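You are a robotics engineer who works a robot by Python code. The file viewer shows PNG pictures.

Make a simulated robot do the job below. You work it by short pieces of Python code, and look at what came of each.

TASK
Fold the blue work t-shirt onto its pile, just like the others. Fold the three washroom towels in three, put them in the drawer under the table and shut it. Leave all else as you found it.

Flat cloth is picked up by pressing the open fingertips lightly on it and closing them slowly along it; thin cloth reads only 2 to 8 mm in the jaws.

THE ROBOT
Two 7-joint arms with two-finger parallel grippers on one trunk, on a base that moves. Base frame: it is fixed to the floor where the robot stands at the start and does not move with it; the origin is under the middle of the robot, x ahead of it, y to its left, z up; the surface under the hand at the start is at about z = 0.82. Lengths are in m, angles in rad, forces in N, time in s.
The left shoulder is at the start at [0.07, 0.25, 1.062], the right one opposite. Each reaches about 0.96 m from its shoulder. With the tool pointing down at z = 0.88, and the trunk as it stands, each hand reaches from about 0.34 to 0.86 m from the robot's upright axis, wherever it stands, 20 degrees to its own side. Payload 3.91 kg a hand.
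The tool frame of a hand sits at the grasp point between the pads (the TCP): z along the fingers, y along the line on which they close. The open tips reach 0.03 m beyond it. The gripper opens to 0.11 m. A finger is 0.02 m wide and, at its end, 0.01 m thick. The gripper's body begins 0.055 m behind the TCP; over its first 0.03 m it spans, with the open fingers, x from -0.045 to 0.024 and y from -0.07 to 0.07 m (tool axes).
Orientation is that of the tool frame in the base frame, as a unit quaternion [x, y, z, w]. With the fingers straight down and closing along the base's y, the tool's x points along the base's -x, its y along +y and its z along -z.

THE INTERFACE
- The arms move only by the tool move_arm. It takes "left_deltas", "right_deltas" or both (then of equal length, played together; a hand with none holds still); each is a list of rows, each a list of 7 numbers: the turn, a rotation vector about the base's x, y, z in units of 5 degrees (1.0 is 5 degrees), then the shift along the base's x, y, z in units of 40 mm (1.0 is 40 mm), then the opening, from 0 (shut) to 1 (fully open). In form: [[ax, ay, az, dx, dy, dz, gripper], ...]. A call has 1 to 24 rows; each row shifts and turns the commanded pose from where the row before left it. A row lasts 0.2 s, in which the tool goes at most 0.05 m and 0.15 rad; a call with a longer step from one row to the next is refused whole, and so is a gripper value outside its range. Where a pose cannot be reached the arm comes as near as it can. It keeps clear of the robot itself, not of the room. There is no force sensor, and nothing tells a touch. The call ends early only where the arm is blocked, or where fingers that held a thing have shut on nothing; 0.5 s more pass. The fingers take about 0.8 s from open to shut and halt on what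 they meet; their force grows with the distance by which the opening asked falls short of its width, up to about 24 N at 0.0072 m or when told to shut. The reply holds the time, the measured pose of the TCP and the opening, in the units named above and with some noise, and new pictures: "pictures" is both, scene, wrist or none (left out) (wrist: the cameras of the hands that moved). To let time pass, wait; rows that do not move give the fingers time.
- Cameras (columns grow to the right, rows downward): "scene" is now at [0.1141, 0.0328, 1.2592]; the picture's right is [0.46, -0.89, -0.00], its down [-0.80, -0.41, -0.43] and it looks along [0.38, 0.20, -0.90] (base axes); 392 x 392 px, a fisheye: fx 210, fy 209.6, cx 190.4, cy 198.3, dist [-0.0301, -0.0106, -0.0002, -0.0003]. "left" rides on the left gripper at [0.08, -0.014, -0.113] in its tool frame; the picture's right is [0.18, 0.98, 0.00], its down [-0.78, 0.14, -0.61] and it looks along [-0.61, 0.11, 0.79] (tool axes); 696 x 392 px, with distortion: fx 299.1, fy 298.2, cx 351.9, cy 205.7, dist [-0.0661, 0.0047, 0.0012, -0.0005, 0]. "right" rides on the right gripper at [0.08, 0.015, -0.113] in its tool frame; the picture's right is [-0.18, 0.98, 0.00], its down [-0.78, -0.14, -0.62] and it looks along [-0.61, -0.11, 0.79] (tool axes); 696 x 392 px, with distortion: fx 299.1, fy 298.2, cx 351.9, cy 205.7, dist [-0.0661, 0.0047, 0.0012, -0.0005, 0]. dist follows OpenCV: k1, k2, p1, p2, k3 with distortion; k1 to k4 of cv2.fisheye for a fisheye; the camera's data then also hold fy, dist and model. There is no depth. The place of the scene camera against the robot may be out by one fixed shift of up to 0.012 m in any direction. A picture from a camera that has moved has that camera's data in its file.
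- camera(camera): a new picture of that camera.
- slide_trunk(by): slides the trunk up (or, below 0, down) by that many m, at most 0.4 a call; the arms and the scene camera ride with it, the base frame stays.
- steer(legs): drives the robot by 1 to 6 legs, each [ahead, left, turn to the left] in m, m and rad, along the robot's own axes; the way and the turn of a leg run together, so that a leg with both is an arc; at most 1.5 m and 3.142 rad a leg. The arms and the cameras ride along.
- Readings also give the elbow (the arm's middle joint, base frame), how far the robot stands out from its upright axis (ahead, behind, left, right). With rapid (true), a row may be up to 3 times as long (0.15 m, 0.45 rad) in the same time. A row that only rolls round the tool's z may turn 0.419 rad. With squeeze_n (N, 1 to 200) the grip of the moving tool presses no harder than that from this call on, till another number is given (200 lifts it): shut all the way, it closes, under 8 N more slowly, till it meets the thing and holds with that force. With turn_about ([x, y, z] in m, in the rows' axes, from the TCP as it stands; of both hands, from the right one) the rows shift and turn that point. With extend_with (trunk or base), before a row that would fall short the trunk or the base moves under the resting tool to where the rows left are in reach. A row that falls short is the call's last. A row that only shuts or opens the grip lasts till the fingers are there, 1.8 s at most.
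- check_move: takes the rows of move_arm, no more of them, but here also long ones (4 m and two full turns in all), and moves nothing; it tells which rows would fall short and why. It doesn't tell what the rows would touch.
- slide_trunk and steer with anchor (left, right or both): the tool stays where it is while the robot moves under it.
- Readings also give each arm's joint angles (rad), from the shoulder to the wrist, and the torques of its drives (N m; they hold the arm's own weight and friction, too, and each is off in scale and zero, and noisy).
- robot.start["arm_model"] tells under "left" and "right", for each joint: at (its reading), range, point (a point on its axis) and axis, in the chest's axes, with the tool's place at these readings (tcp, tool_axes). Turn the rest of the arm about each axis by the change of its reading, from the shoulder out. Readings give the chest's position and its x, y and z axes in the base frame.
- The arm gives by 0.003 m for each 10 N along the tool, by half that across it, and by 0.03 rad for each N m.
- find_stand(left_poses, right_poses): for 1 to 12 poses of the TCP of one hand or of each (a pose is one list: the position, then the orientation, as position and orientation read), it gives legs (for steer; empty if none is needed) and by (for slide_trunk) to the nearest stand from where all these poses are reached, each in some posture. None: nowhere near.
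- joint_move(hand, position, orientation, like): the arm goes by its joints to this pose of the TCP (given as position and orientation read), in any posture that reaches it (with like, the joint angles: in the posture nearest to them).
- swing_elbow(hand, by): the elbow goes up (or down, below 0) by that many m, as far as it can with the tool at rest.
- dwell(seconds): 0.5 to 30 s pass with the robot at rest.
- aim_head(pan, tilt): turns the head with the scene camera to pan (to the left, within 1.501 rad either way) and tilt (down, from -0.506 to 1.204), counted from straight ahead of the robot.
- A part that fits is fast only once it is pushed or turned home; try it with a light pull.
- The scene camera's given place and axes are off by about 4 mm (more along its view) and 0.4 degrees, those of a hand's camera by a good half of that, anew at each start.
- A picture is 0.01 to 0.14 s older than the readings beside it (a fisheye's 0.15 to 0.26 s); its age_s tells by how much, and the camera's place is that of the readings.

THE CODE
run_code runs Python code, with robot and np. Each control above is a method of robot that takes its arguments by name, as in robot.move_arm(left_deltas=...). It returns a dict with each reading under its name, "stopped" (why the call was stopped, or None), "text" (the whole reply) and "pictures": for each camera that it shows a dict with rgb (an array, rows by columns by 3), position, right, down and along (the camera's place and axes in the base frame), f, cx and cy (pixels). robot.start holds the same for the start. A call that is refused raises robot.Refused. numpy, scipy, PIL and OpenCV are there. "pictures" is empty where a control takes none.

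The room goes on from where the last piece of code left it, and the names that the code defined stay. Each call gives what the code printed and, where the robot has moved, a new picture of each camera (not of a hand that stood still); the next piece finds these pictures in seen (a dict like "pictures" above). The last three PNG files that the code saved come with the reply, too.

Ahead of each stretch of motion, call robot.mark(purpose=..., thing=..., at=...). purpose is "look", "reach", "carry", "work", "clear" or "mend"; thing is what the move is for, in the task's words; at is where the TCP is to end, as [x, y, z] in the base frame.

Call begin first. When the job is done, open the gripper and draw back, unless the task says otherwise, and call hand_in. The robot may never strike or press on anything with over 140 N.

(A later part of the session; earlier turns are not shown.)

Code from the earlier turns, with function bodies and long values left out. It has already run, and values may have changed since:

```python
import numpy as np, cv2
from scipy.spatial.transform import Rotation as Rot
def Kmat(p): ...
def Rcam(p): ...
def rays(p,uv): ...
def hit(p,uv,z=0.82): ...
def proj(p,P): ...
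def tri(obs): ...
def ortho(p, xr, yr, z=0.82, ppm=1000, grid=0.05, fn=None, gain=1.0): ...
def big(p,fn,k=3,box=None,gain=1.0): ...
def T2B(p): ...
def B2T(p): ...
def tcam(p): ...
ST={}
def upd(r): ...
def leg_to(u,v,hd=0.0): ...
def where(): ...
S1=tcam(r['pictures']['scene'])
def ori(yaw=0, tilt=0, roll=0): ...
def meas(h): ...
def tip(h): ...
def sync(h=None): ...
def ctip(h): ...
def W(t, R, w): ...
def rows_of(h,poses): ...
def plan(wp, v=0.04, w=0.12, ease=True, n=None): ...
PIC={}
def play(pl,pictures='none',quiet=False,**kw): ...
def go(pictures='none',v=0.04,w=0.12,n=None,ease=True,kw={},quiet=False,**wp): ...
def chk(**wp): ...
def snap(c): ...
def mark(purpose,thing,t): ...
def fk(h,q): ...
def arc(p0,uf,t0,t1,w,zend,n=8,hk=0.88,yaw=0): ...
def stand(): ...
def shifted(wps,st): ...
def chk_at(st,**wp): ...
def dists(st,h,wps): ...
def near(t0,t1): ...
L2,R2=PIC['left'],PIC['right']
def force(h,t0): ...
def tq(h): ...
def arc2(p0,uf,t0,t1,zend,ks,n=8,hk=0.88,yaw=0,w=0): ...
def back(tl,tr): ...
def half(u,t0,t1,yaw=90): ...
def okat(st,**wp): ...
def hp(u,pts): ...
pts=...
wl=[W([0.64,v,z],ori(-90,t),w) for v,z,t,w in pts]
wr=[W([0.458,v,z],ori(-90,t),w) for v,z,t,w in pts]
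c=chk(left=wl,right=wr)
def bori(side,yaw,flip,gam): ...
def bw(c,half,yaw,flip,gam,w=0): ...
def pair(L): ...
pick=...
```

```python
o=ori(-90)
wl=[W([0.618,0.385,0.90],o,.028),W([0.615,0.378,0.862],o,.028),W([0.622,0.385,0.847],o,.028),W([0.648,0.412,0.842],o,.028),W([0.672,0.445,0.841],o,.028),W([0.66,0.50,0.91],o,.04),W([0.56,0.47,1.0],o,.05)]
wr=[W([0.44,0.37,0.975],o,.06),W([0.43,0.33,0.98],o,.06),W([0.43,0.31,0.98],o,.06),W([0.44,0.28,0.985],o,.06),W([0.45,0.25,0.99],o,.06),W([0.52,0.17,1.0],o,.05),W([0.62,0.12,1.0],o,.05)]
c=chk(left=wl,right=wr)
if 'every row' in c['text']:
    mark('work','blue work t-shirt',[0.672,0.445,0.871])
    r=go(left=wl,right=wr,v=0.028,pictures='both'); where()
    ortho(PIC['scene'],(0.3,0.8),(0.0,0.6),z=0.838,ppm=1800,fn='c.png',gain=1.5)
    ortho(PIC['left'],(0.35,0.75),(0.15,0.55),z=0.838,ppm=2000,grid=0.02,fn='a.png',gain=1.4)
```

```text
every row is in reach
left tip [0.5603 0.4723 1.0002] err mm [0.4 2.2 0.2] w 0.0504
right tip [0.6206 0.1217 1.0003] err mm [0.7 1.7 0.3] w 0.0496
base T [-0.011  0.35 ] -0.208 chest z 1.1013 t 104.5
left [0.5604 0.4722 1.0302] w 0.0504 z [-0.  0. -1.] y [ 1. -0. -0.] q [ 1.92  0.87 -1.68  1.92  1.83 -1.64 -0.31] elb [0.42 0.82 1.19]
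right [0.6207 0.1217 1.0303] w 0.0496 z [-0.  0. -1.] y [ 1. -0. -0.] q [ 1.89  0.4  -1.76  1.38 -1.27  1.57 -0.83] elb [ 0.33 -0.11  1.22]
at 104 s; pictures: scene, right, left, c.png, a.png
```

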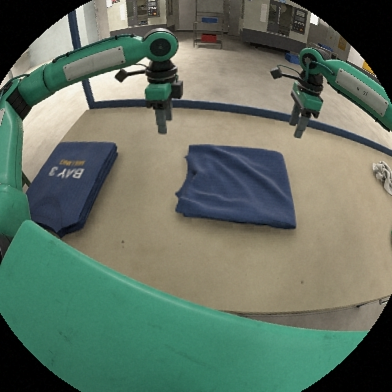

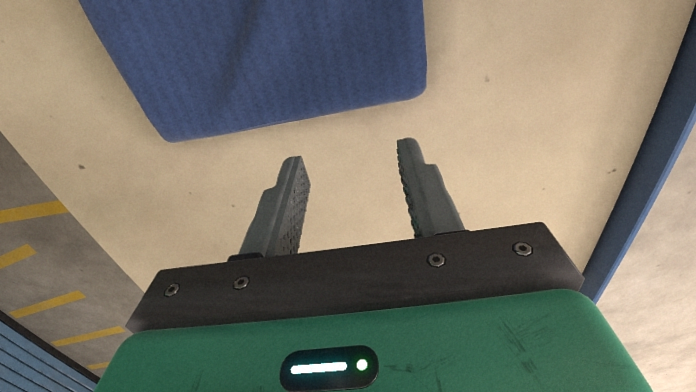

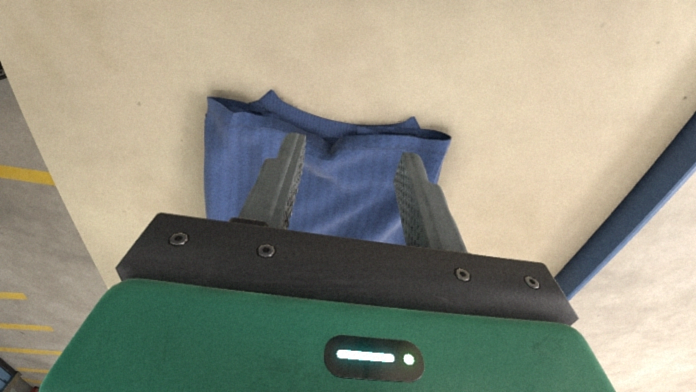

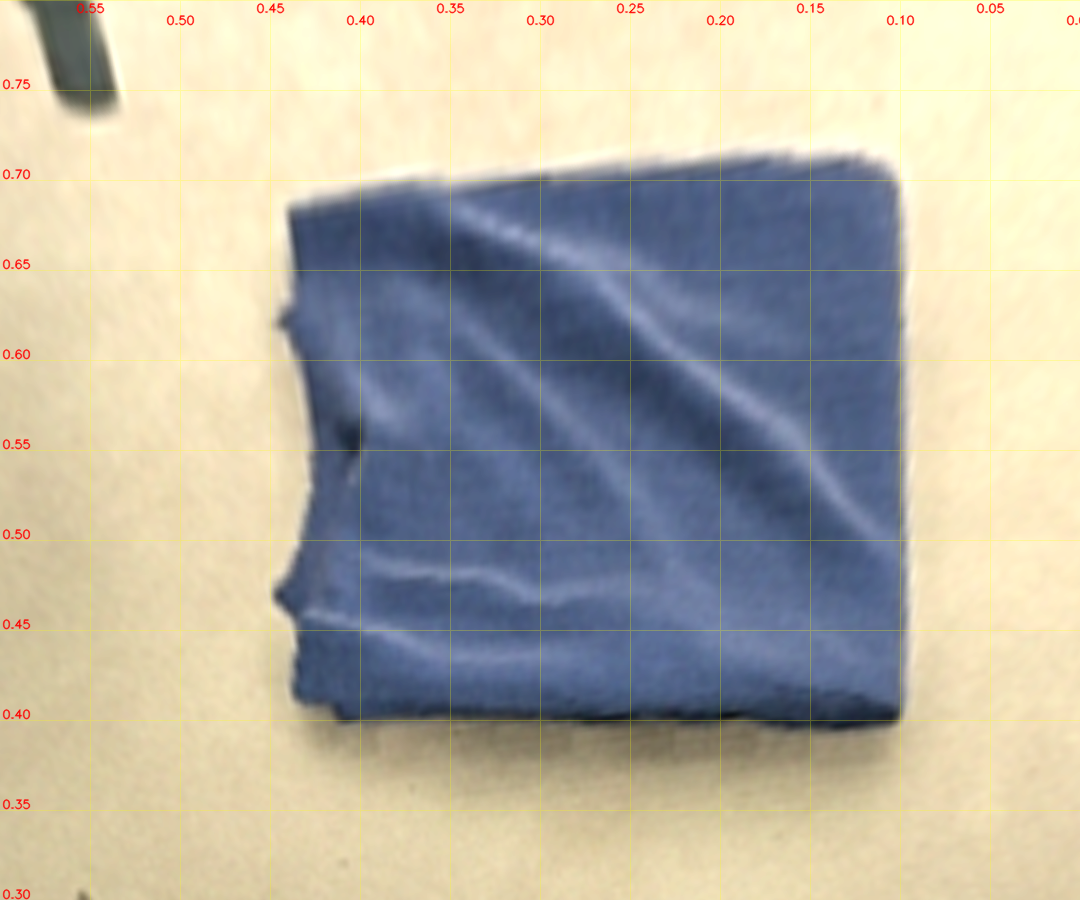

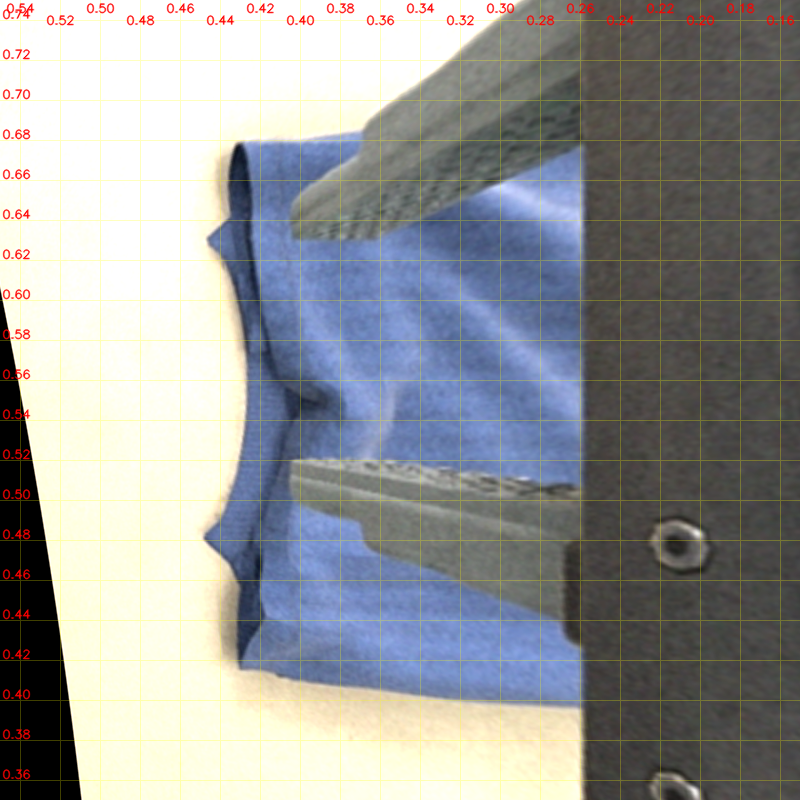

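```python
mark('reach','blue work t-shirt',[0.68,0.385,0.91])
r=upd(robot.steer(legs=[leg_to(-0.005,0.35,0.25)])); sync(); where()
wp=pair([([0.545,0.385,0.875],.135,0,0,10,.055)])
c=chk(**wp)
if 'every row' in c['text']:
    r=go(**wp,pictures='both'); where()
    ortho(PIC['left'],(0.33,0.6),(0.25,0.52),z=0.832,ppm=2800,grid=0.02,fn='a.png',gain=1.4)
    ortho(PIC['right'],(0.5,0.77),(0.25,0.52),z=0.832,ppm=2800,grid=0.02,fn='b.png',gain=1.4)
```

```text
base T [-0.004  0.354] 0.251 chest z 1.1013 t 106.3
left [0.4543 0.7115 1.0304] w 0.0504 z [-0. -0. -1.] y [ 0.9   0.44 -0.  ] q [ 1.92  0.87 -1.68  1.92  1.83 -1.64 -0.31] elb [0.18 0.96 1.19]
right [0.6633 0.4233 1.0303] w 0.0496 z [ 0.  0. -1.] y [0.9  0.44 0.  ] q [ 1.89  0.4  -1.76  1.38 -1.27  1.57 -0.83] elb [0.51 0.08 1.22]
every row is in reach
left tip [0.4103 0.3862 0.8755] err mm [0.3 1.1 0.5] w 0.0533
right tip [0.6802 0.3861 0.875 ] err mm [0.1 1.1 0.1] w 0.0556
base T [-0.004  0.354] 0.251 chest z 1.1014 t 109.5
left [0.4051 0.3861 0.905 ] w 0.0533 z [ 0.17  0.   -0.98] y [0.98 0.   0.17] q [ 1.75  0.14 -1.74  2.06  1.48 -1.38  0.11] elb [0.37 0.75 1.17]
right [0.6853 0.3861 0.9046] w 0.0556 z [-0.17  0.   -0.99] y [ 0.99 -0.   -0.17] q [ 1.71  0.44 -1.83  1.29 -1.25  1.5  -0.52] elb [0.52 0.07 1.15]
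at 110 s; pictures: scene, right, left, a.png, b.png
```

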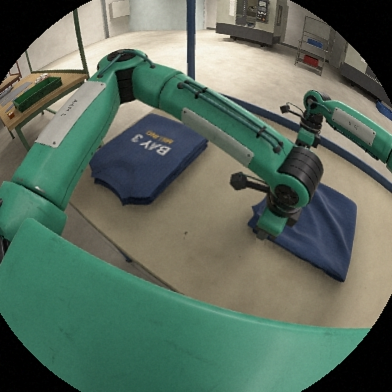

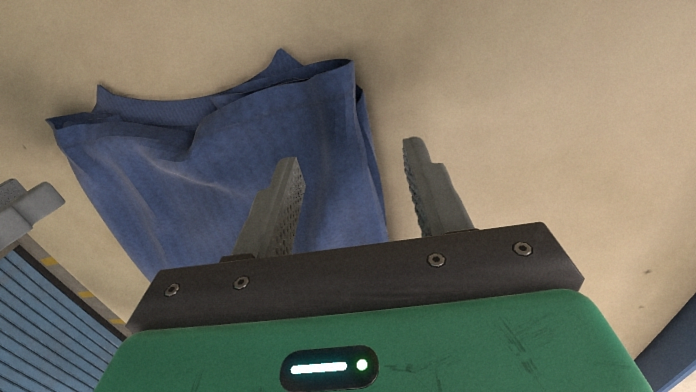

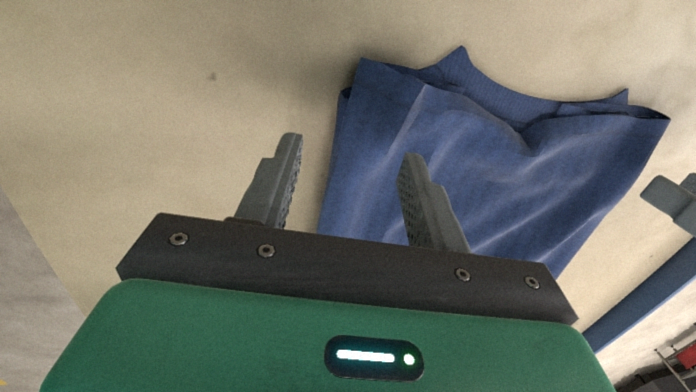

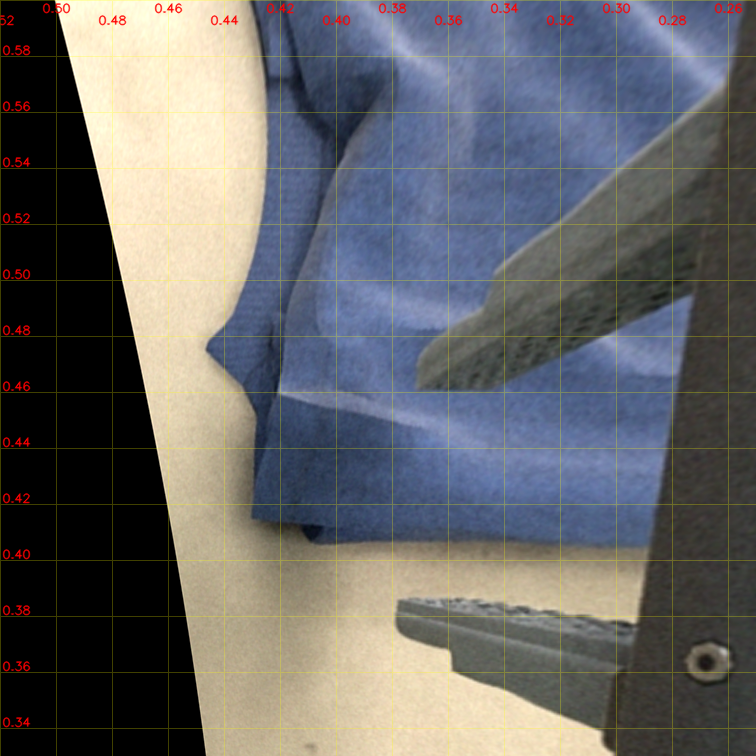

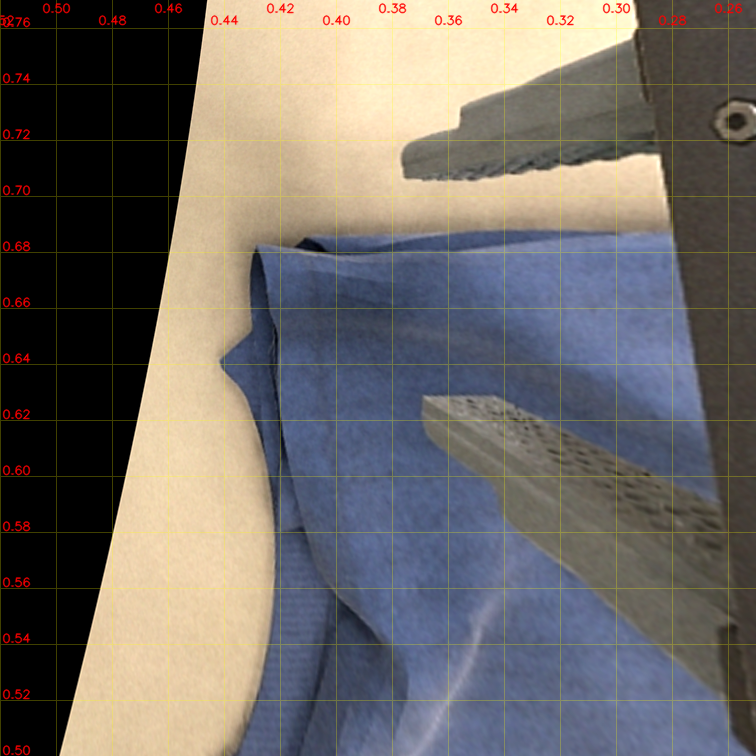

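```python
def scoop(side,ui,v,zi,w,gam,g=None):
    R=bori(side,0,0,gam); y=R.apply([0,1,0]); s=1 if side=='left' else -1
    return W(np.array([ui,v,zi])-s*y*w/2,R,w if g is None else g)
mark('reach','blue work t-shirt',[0.42,0.385,0.858])
tq0={h:tq(h) for h in('left','right')}
go(left=[scoop('left',0.446,0.385,0.85,.055,8),scoop('left',0.446,0.385,0.831,.055,8)],right=[scoop('right',0.646,0.385,0.85,.055,8),scoop('right',0.646,0.385,0.832,.055,8)],v=0.015,pictures='wrist')
print({h:force(h,tq0[h]).round(1) for h in tq0})
```

```text
left tip [0.4184 0.3858 0.8279] err mm [-0.4  0.8  0.7] w 0.0533
right tip [0.6733 0.3857 0.8293] err mm [0.  0.7 1.1] w 0.0554
{'left': array([ 5. , -1.4, -0.1]), 'right': array([2.9, 0.8, 0.4])}
at 111 s; pictures: scene, right, left
```

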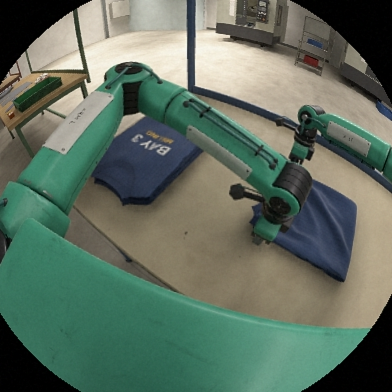

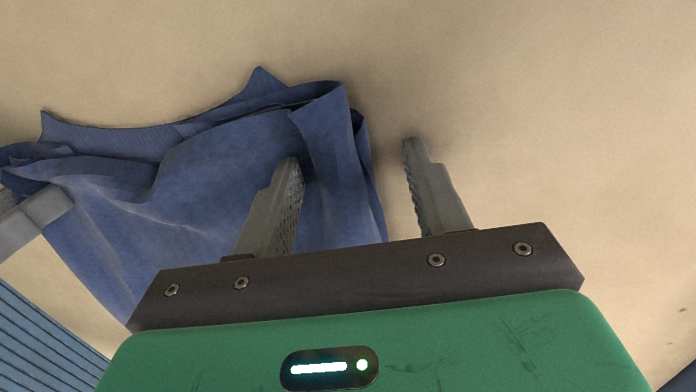

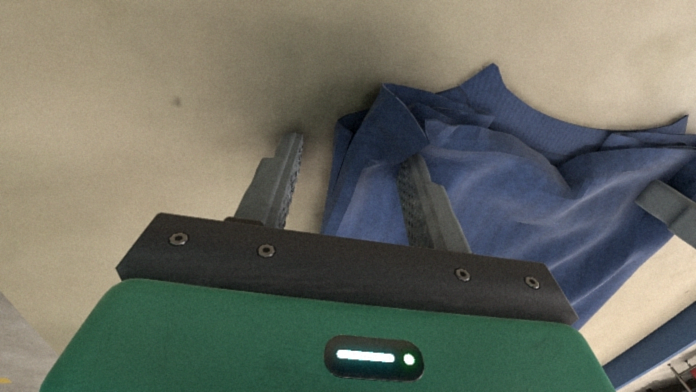

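```python
mark('work','blue work t-shirt',[0.43,0.385,0.855])
seq=[(.055,8,None),(.048,9,None),(.041,10.5,None),(.034,12.5,None),(.027,15,None),(.02,18,None),(.014,21,None),(.012,22,0.004),(.012,22,0),(.012,22,0)]
pl={'left':[scoop('left',0.446,0.385,0.8288,w,g_,g) for w,g_,g in seq],'right':[scoop('right',0.646,0.385,0.830,w,g_,g) for w,g_,g in seq]}
r=play(pl,'wrist')
big(PIC['left'],'a.png',4,box=(230,30,530,250),gain=1.5)
big(PIC['right'],'b.png',4,box=(170,30,470,250),gain=1.5)
```

```text
left tip [0.4396 0.3855 0.8293] err mm [-0.9  0.5  2.7] w 0.0085
right tip [0.652  0.3863 0.83  ] err mm [0.3 1.2 2.2] w 0.0085
at 114 s; pictures: scene, right, left, a.png, b.png
```

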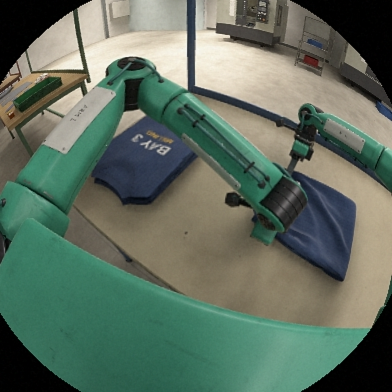

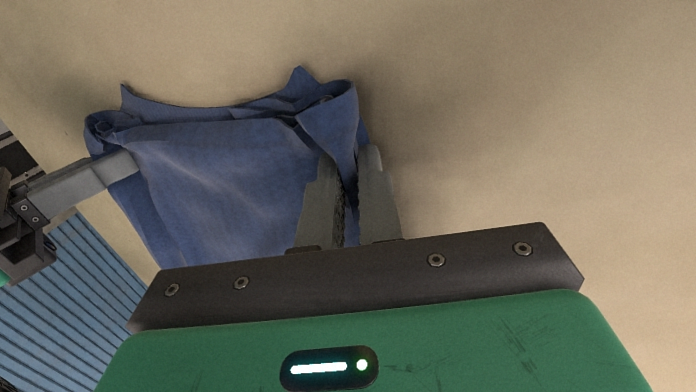

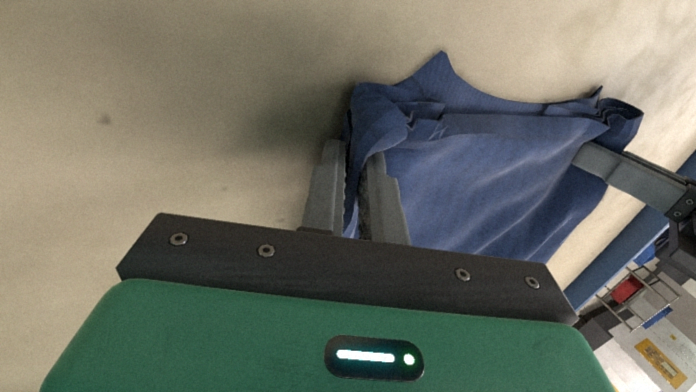

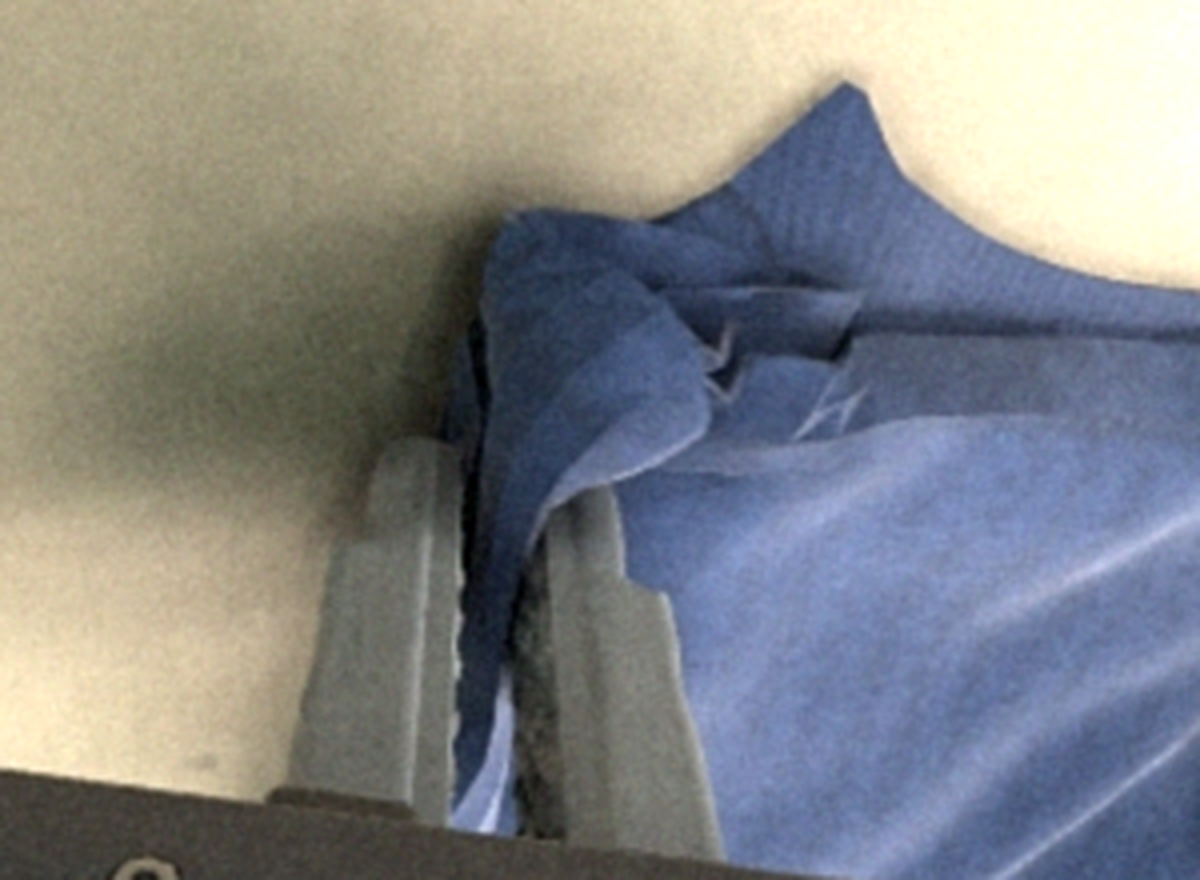

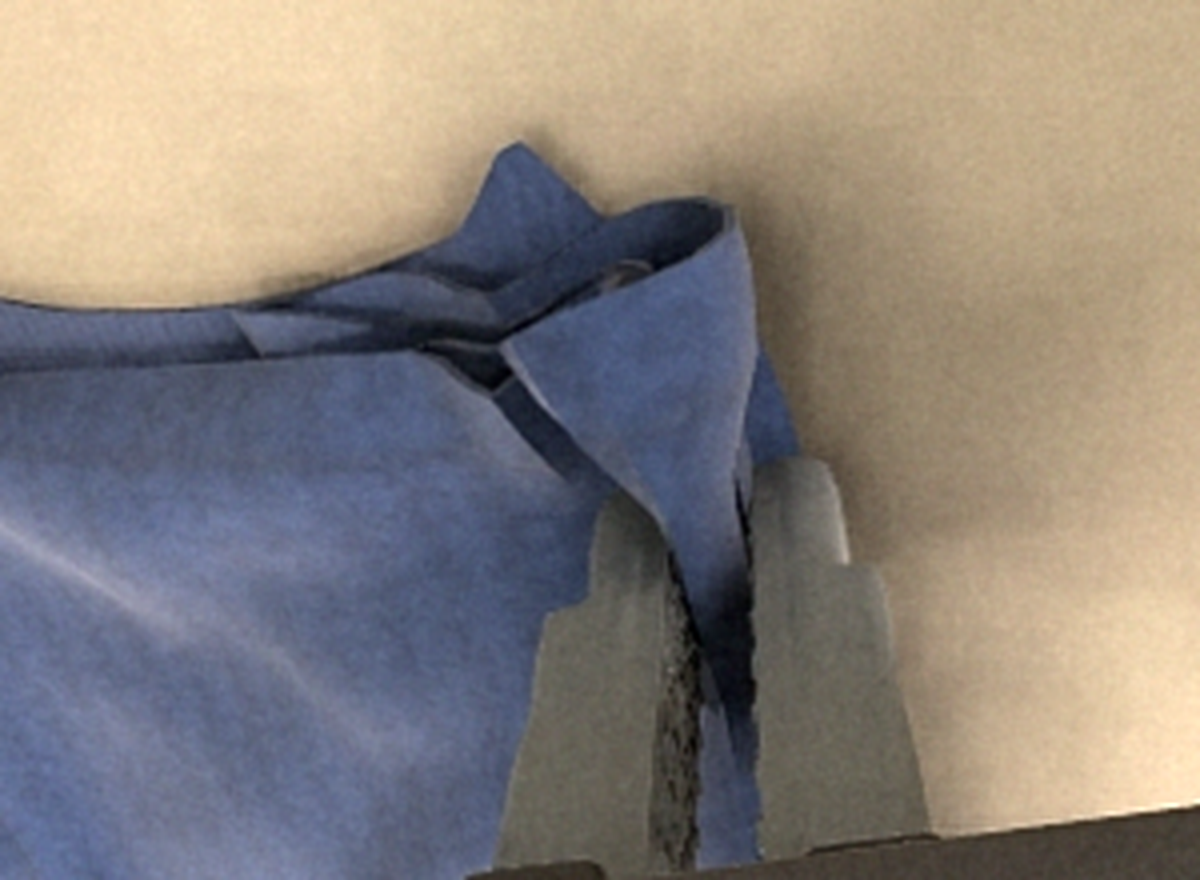

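```python
lift=[([0.546,0.375,0.88],.105,0,10,28),([0.546,0.34,1.0],.104,-5,35,42),([0.55,0.35,1.13],.103,-25,60,58),([0.56,0.42,1.21],.103,-55,80,78),([0.56,0.49,1.225],.103,-76,90,90)]
lay=[([0.6,0.81,1.225],.103,-90,90,90),([0.67,0.81,1.14],.103,-90,90,90),([0.59,0.81,1.09],.103,-90,105,92),([0.47,0.81,0.995],.103,-90,130,100),([0.38,0.81,0.92],.103,-90,158,112),([0.342,0.81,0.892],.105,-90,175,120)]
c=chk(**pair(lift))
print(okat((-0.07,0.79,0,1.10),**pair(lift[:0]+lay))[:600])
if 'every row' in c['text']:
    mark('carry','blue work t-shirt',[0.546,0.34,1.02])
    r=go(**pair(lift[:2]),v=0.028,w=0.1,pictures='both')
    big(PIC['scene'],'a.png',4,box=(120,80,392,320),gain=1.3)
```

```text
every row is in reach
every row is in reach
left tip [0.4427 0.3496 1.0009] err mm [0.3 0.5 0.8] w 0.0071
right tip [0.6502 0.3313 1.0008] err mm [0.4 0.2 0.8] w 0.0078
at 117 s; pictures: scene, right, left, a.png
```

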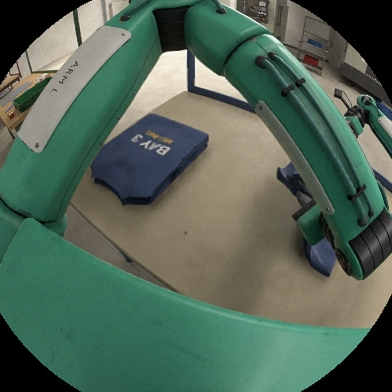

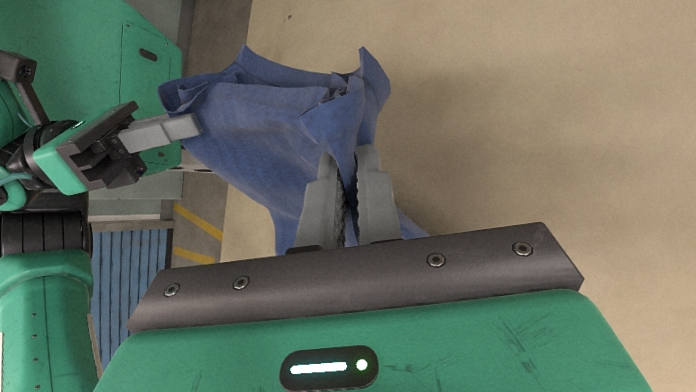

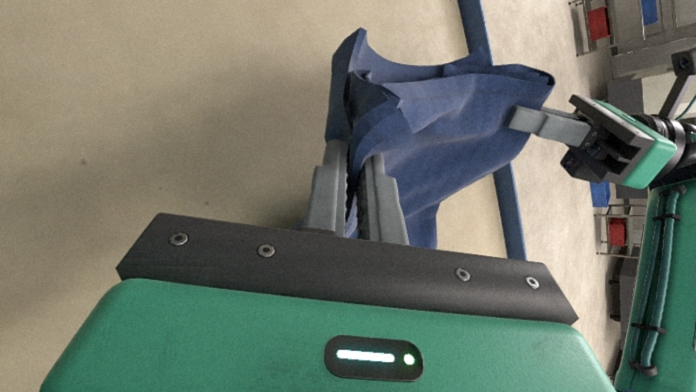

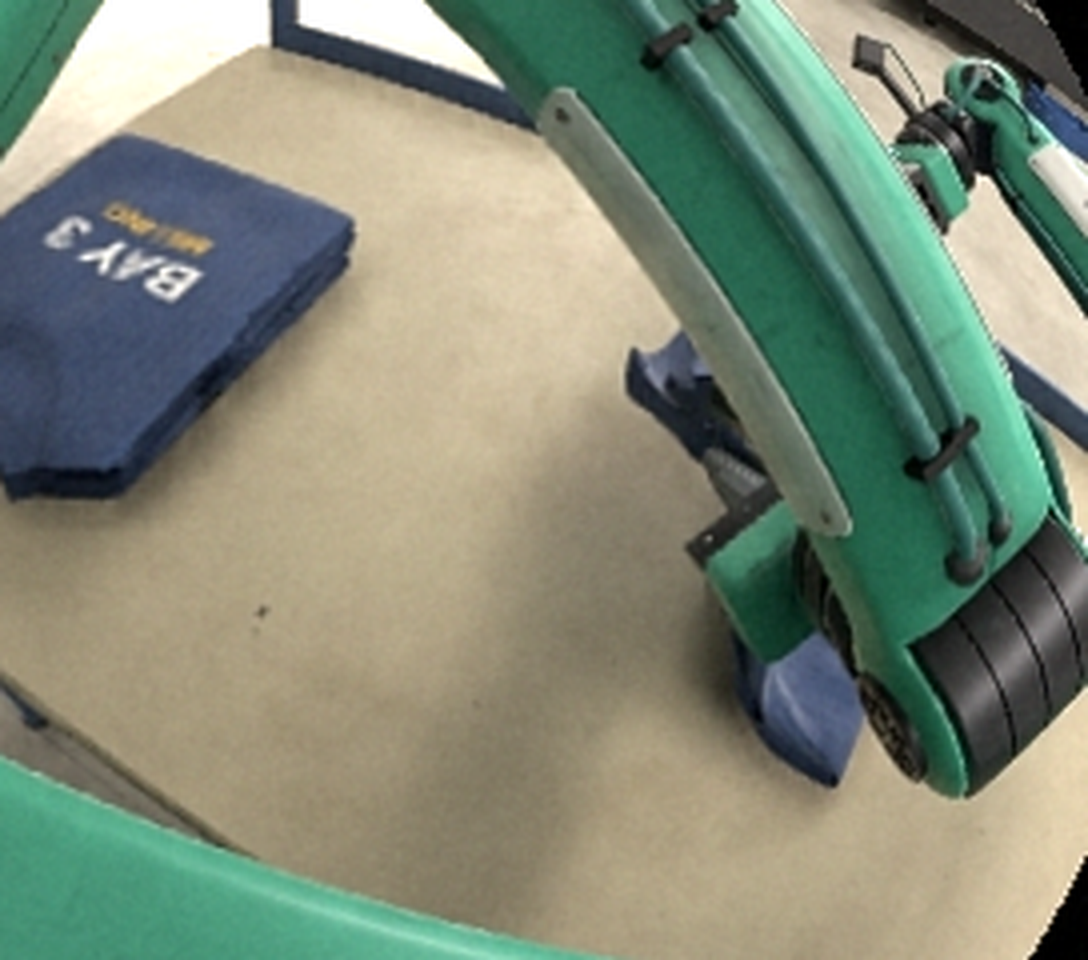

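```python
mark('carry','blue work t-shirt',[0.54,0.62,1.225])
r=go(**pair(lift[2:]),v=0.032,w=0.1,pictures='both')
big(PIC['scene'],'a.png',3,gain=1.2)
if min(ST['left_grip_width'],ST['right_grip_width'])>0.005:
    mark('carry','blue work t-shirt',[0.51,0.92,1.225])
    r=upd(robot.steer(legs=[leg_to(-0.07,0.79,0.0)])); sync(); where()
    r=upd(robot.aim_head(pan=0.0,tilt=0.8)); PIC['scene']=tcam(r['pictures']['scene'])
    big(PIC['scene'],'b.png',3,gain=1.2)
    ortho(PIC['scene'],(0.2,0.8),(0.5,1.1),z=0.865,ppm=1500,fn='c.png',gain=1.5)
```

```text
left tip [0.5354 0.5903 1.2254] err mm [0.4 0.4 0.3] w 0.0069
right tip [0.585  0.3903 1.225 ] err mm [0.  0.3 0. ] w 0.0078
base T [-0.066  0.783] 0.007 chest z 1.1009 t 128.3
left [0.5093 0.9184 1.2252] w 0.0069 z [-0. -1.  0.] y [-1.  0. -0.] q [ 1.77  0.95 -1.52  1.74 -0.04  0.79 -1.3 ] elb [0.24 1.35 1.15]
right [0.5095 0.6524 1.2254] w 0.0077 z [-0.  1. -0.] y [ 1.  0. -0.] q [ 1.51  0.95 -1.15  1.75 -0.33  0.83 -1.06] elb [0.25 0.23 1.09]
at 130 s; pictures: scene, right, left, a.png, b.png, c.png
```

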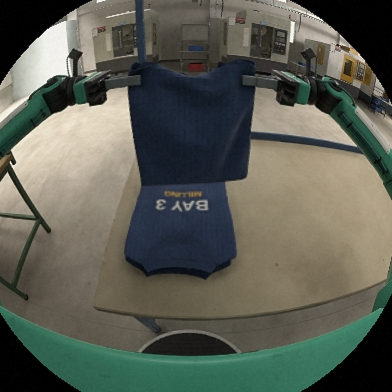

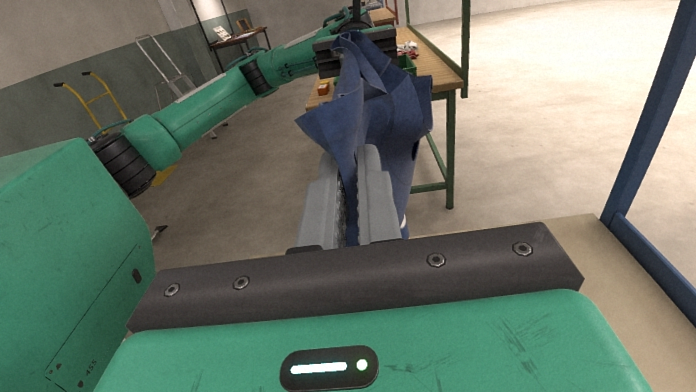

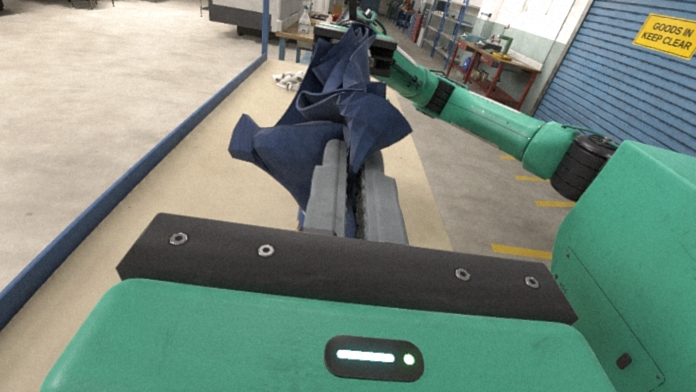

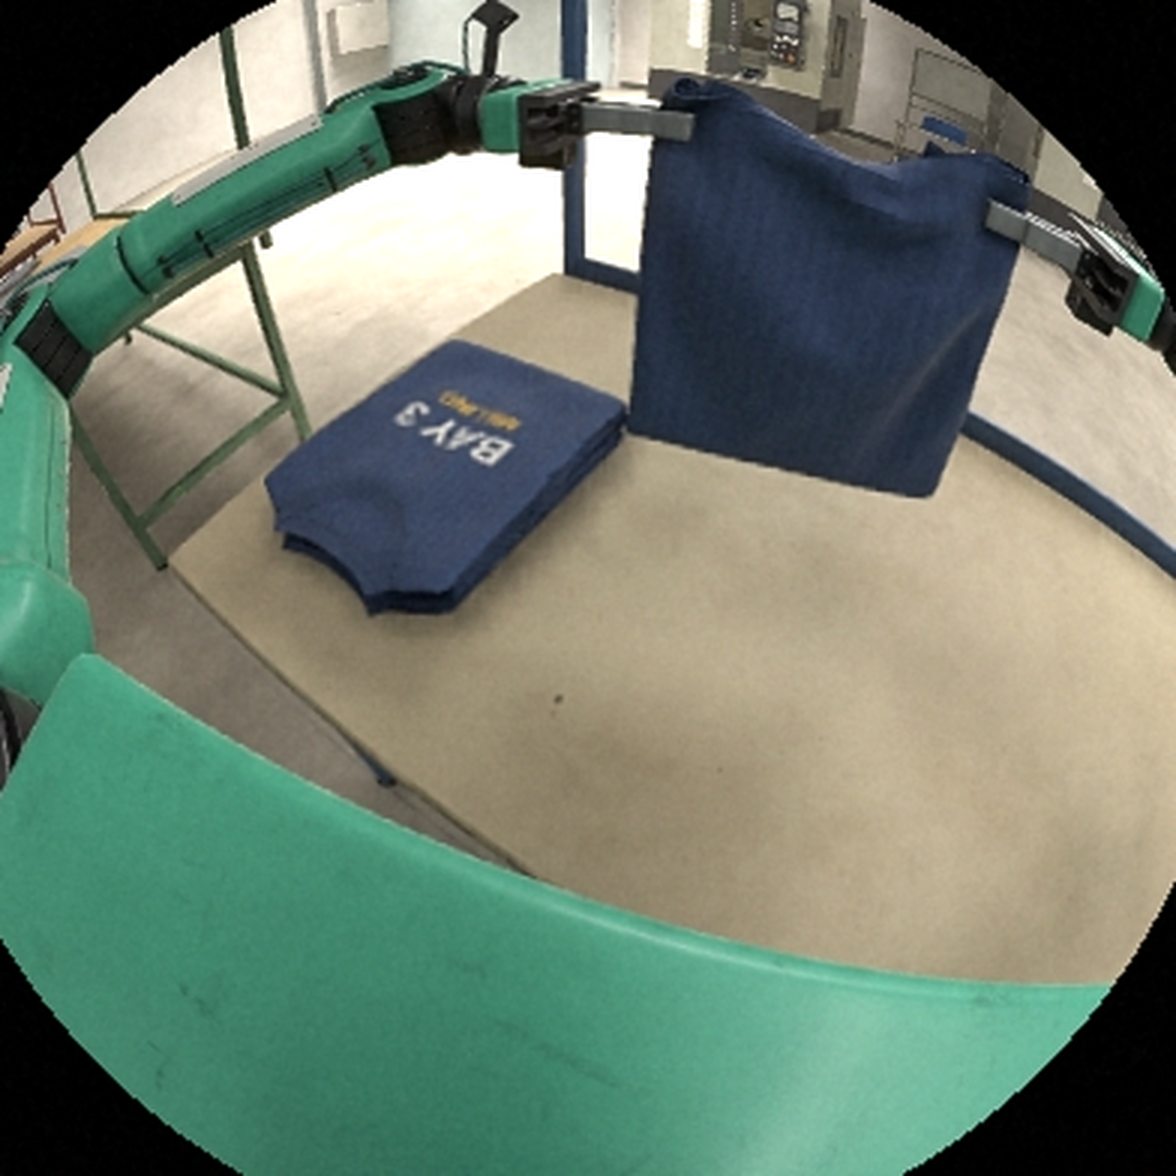

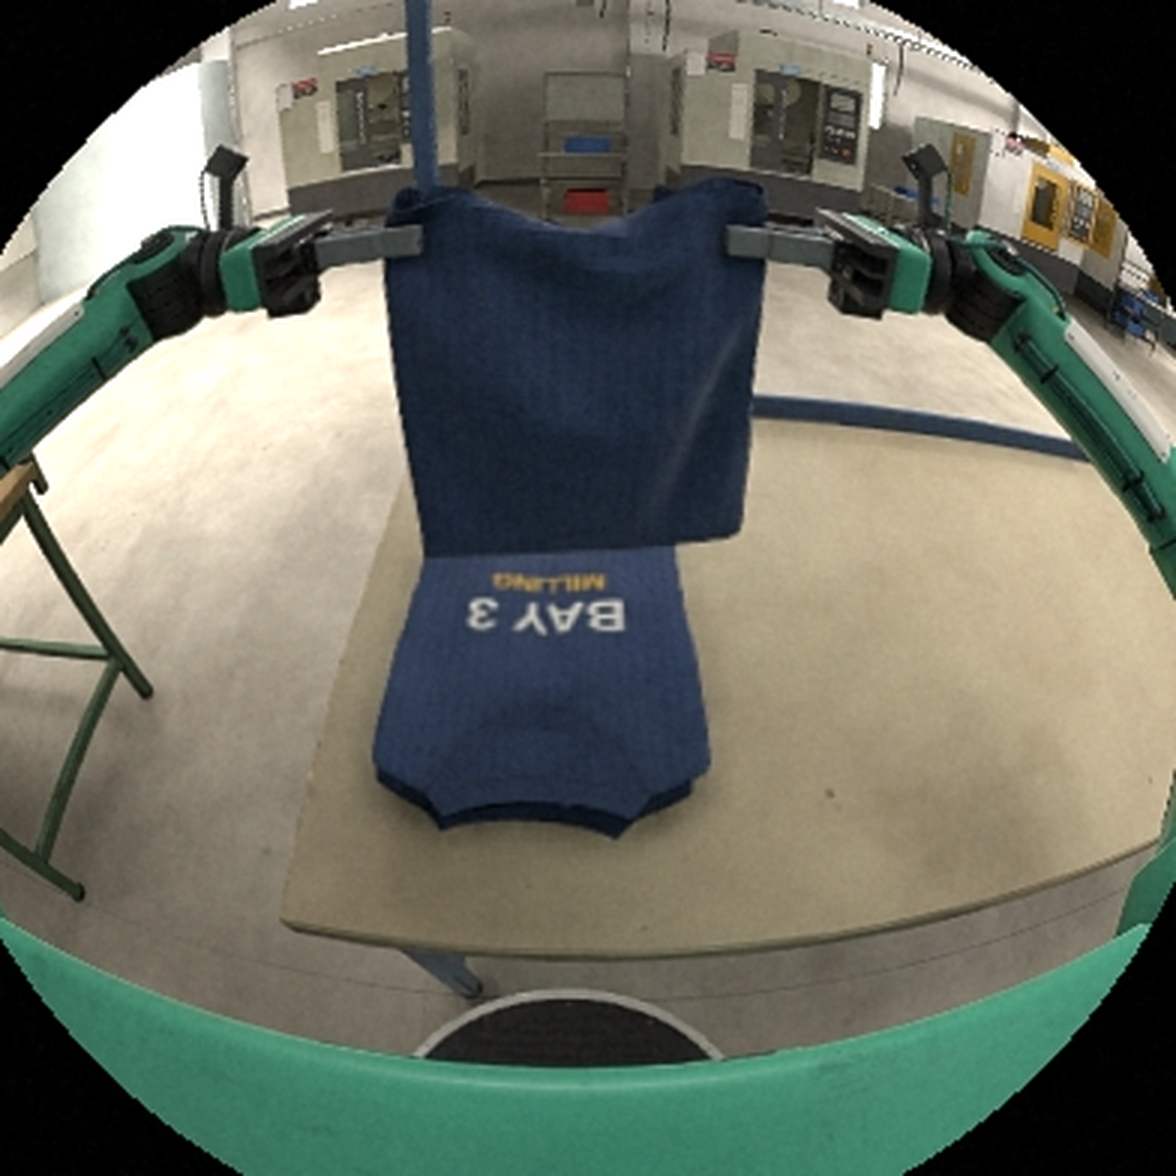

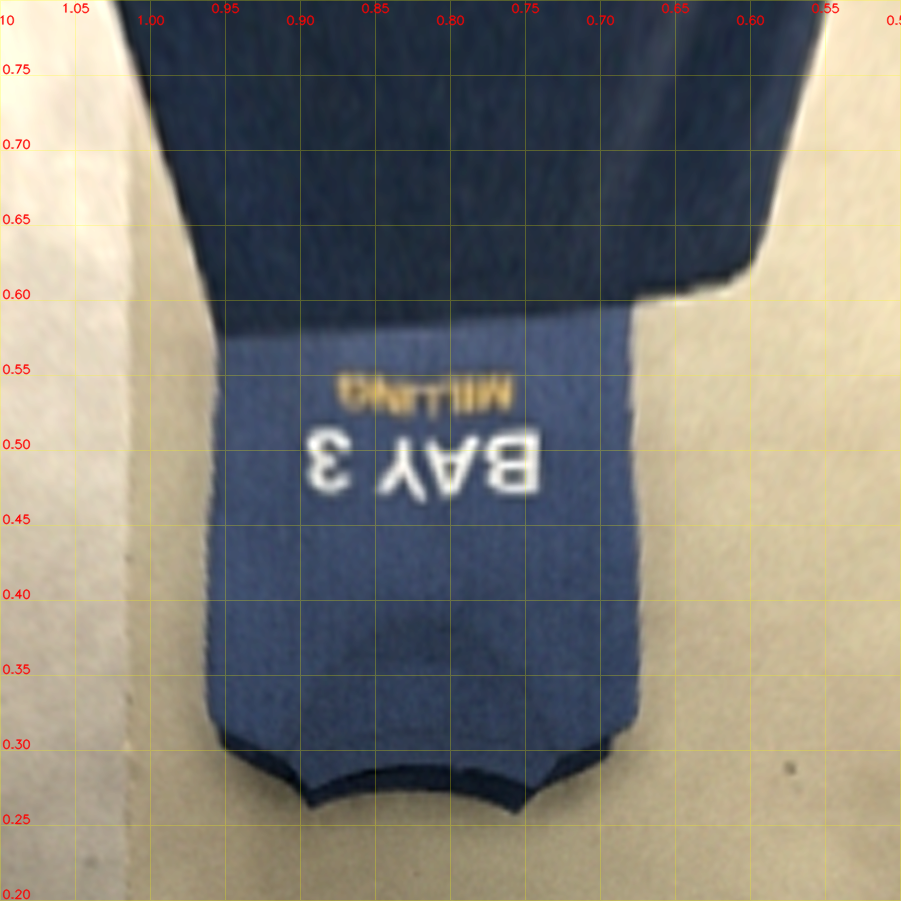

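```python
S=PIC['scene']
print('tips px',(proj(S,[tip('left')+[-0.008,0,0],tip('right')+[-0.008,0,0]])+.333)*3)
def hitu(p,uv,u):
    d=rays(p,uv); o=np.array(p['position']); return o+d*((u-o[0])/d[:,0])[:,None]
print(hitu(S,np.array([[423,240],[727,240],[425,556],[742,535],[580,552],[386,260],[765,260]])/3-.333,0.503).round(3))
```

```text
tips px [[430.32146845 243.82618036]
 [733.65973943 246.20157982]]
[[0.503 0.893 1.228]
 [0.503 0.687 1.229]
 [0.503 0.93  0.933]
 [0.503 0.637 0.961]
 [0.503 0.784 0.938]
 [0.503 0.921 1.216]
 [0.503 0.658 1.217]]
at 130 s; pictures: none, as the robot has not moved
```

```python
vc=0.814
lay=[([0.61,vc,1.215],.106,-90,90,90),([0.658,vc,1.18],.107,-90,90,90),([0.655,vc,1.15],.107,-90,92,90),([0.60,vc,1.112],.107,-90,105,92),([0.49,vc,1.008],.107,-90,130,100),([0.395,vc,0.925],.107,-90,158,112),([0.355,vc,0.897],.108,-90,174,120)]
c=chk(**pair(lay))
if 'every row' in c['text']:
    mark('carry','blue work t-shirt',[0.355,0.948,0.912])
    r=go(**pair(lay),v=0.022,w=0.1,pictures='both')
    big(PIC['scene'],'b.png',5,box=(70,110,320,330),gain=1.3)
    ortho(PIC['scene'],(0.2,0.8),(0.5,1.1),z=0.885,ppm=1500,fn='c.png',gain=1.5)
```

```text
every row is in reach
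left tip [0.3552 0.9215 0.8977] err mm [ 0.2 -0.5  0.6] w 0.0069
right tip [0.3547 0.7054 0.8974] err mm [-0.2 -0.6  0.3] w 0.0076
at 137 s; pictures: scene, right, left, b.png, c.png
```

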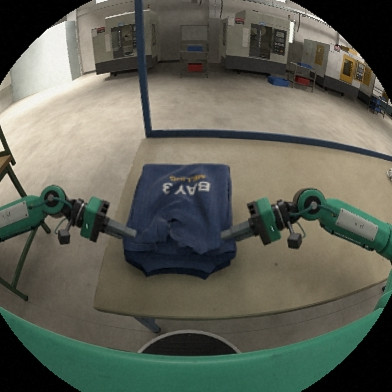

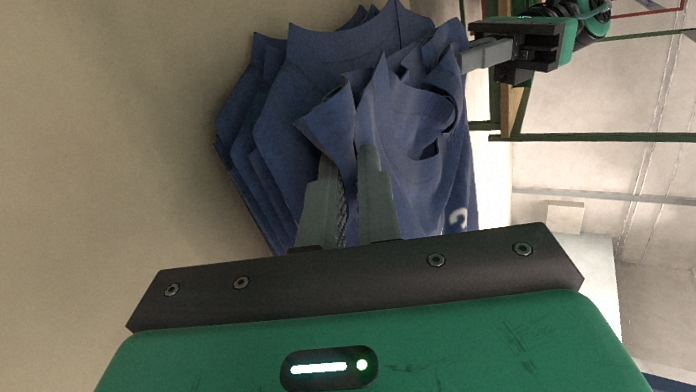

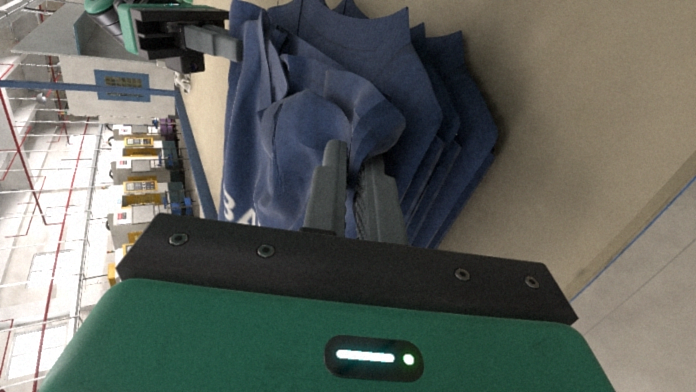

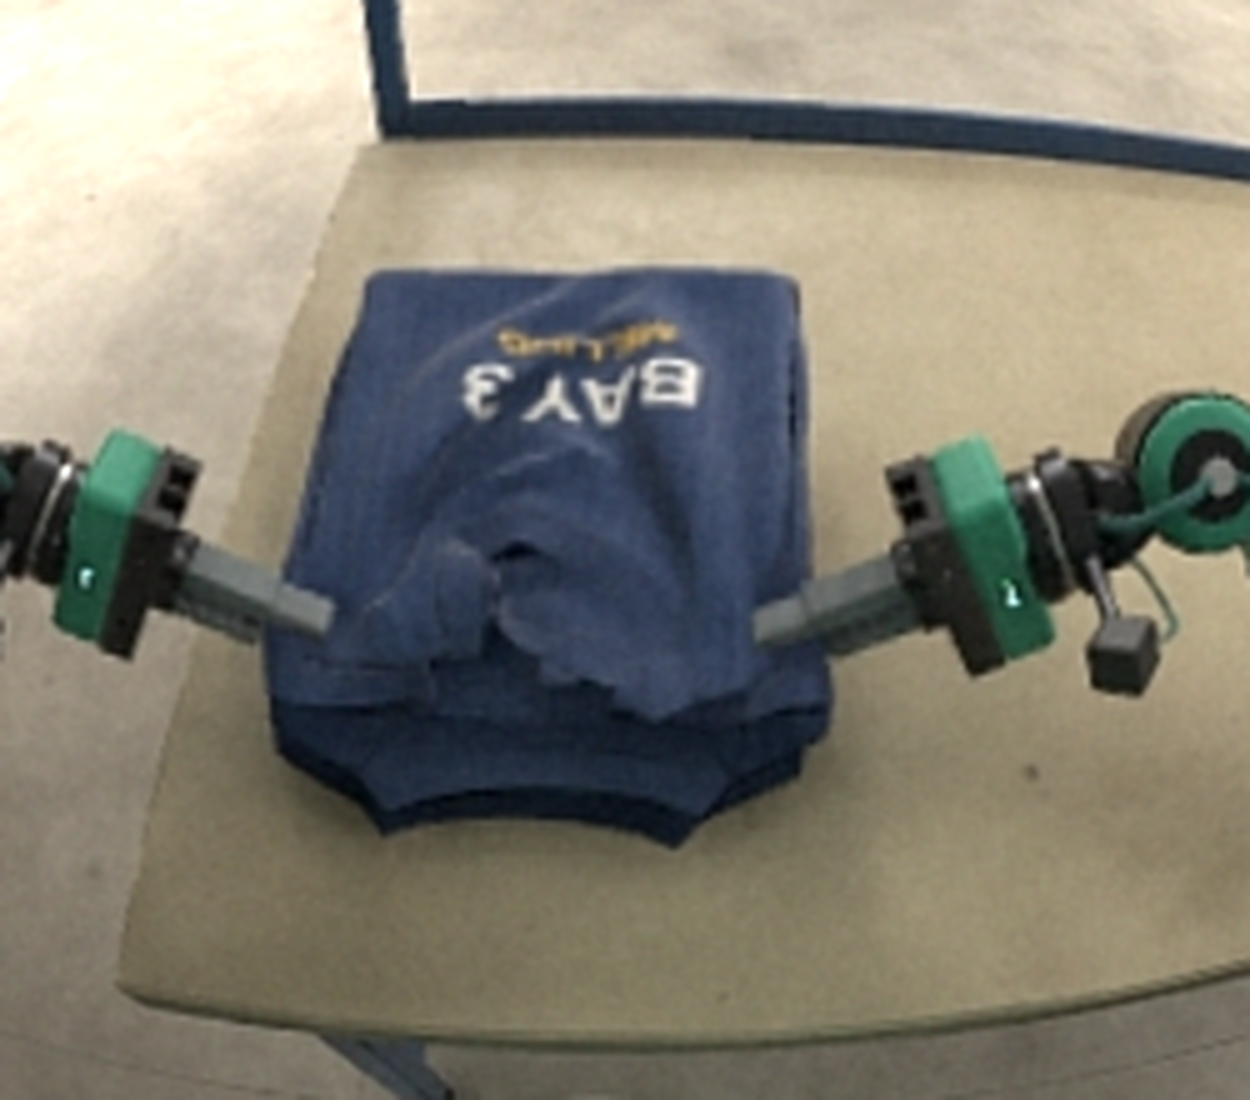

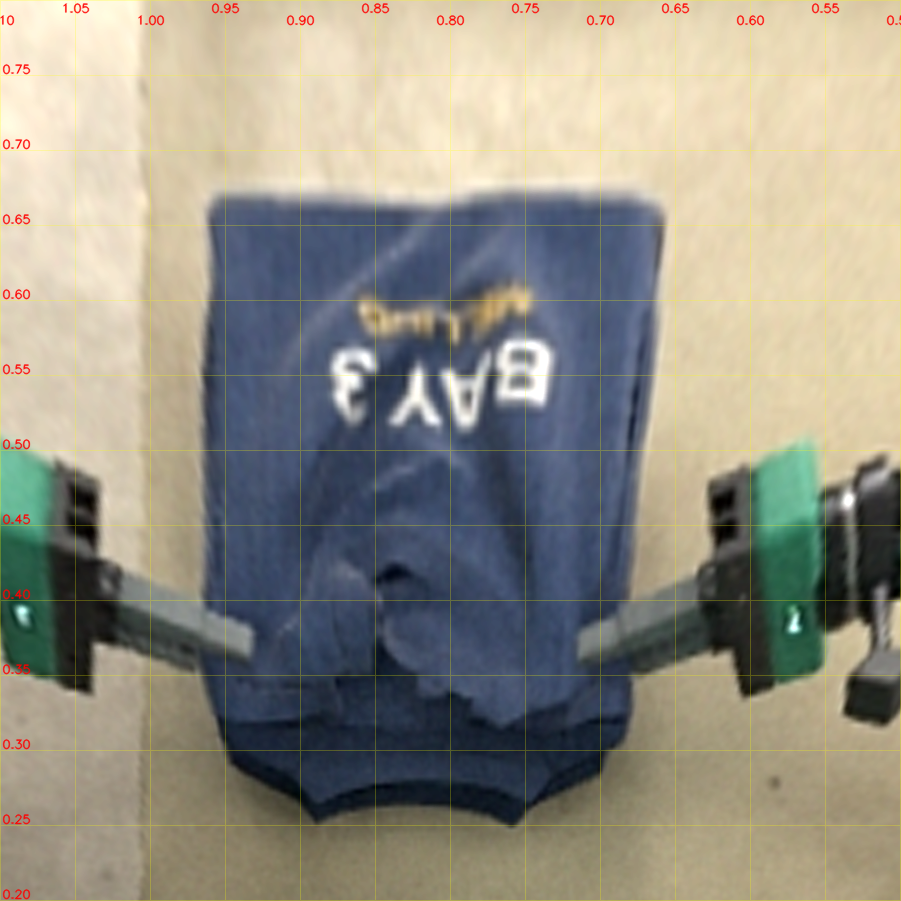

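```python
big(PIC['left'],'a.png',4,box=(200,0,520,250),gain=1.8)
big(PIC['right'],'b.png',4,box=(200,0,520,260),gain=1.8)
big(PIC['scene'],'c.png',10,box=(110,185,250,285),gain=1.9)
```

```text
at 137 s; pictures: a.png, b.png, c.png
```

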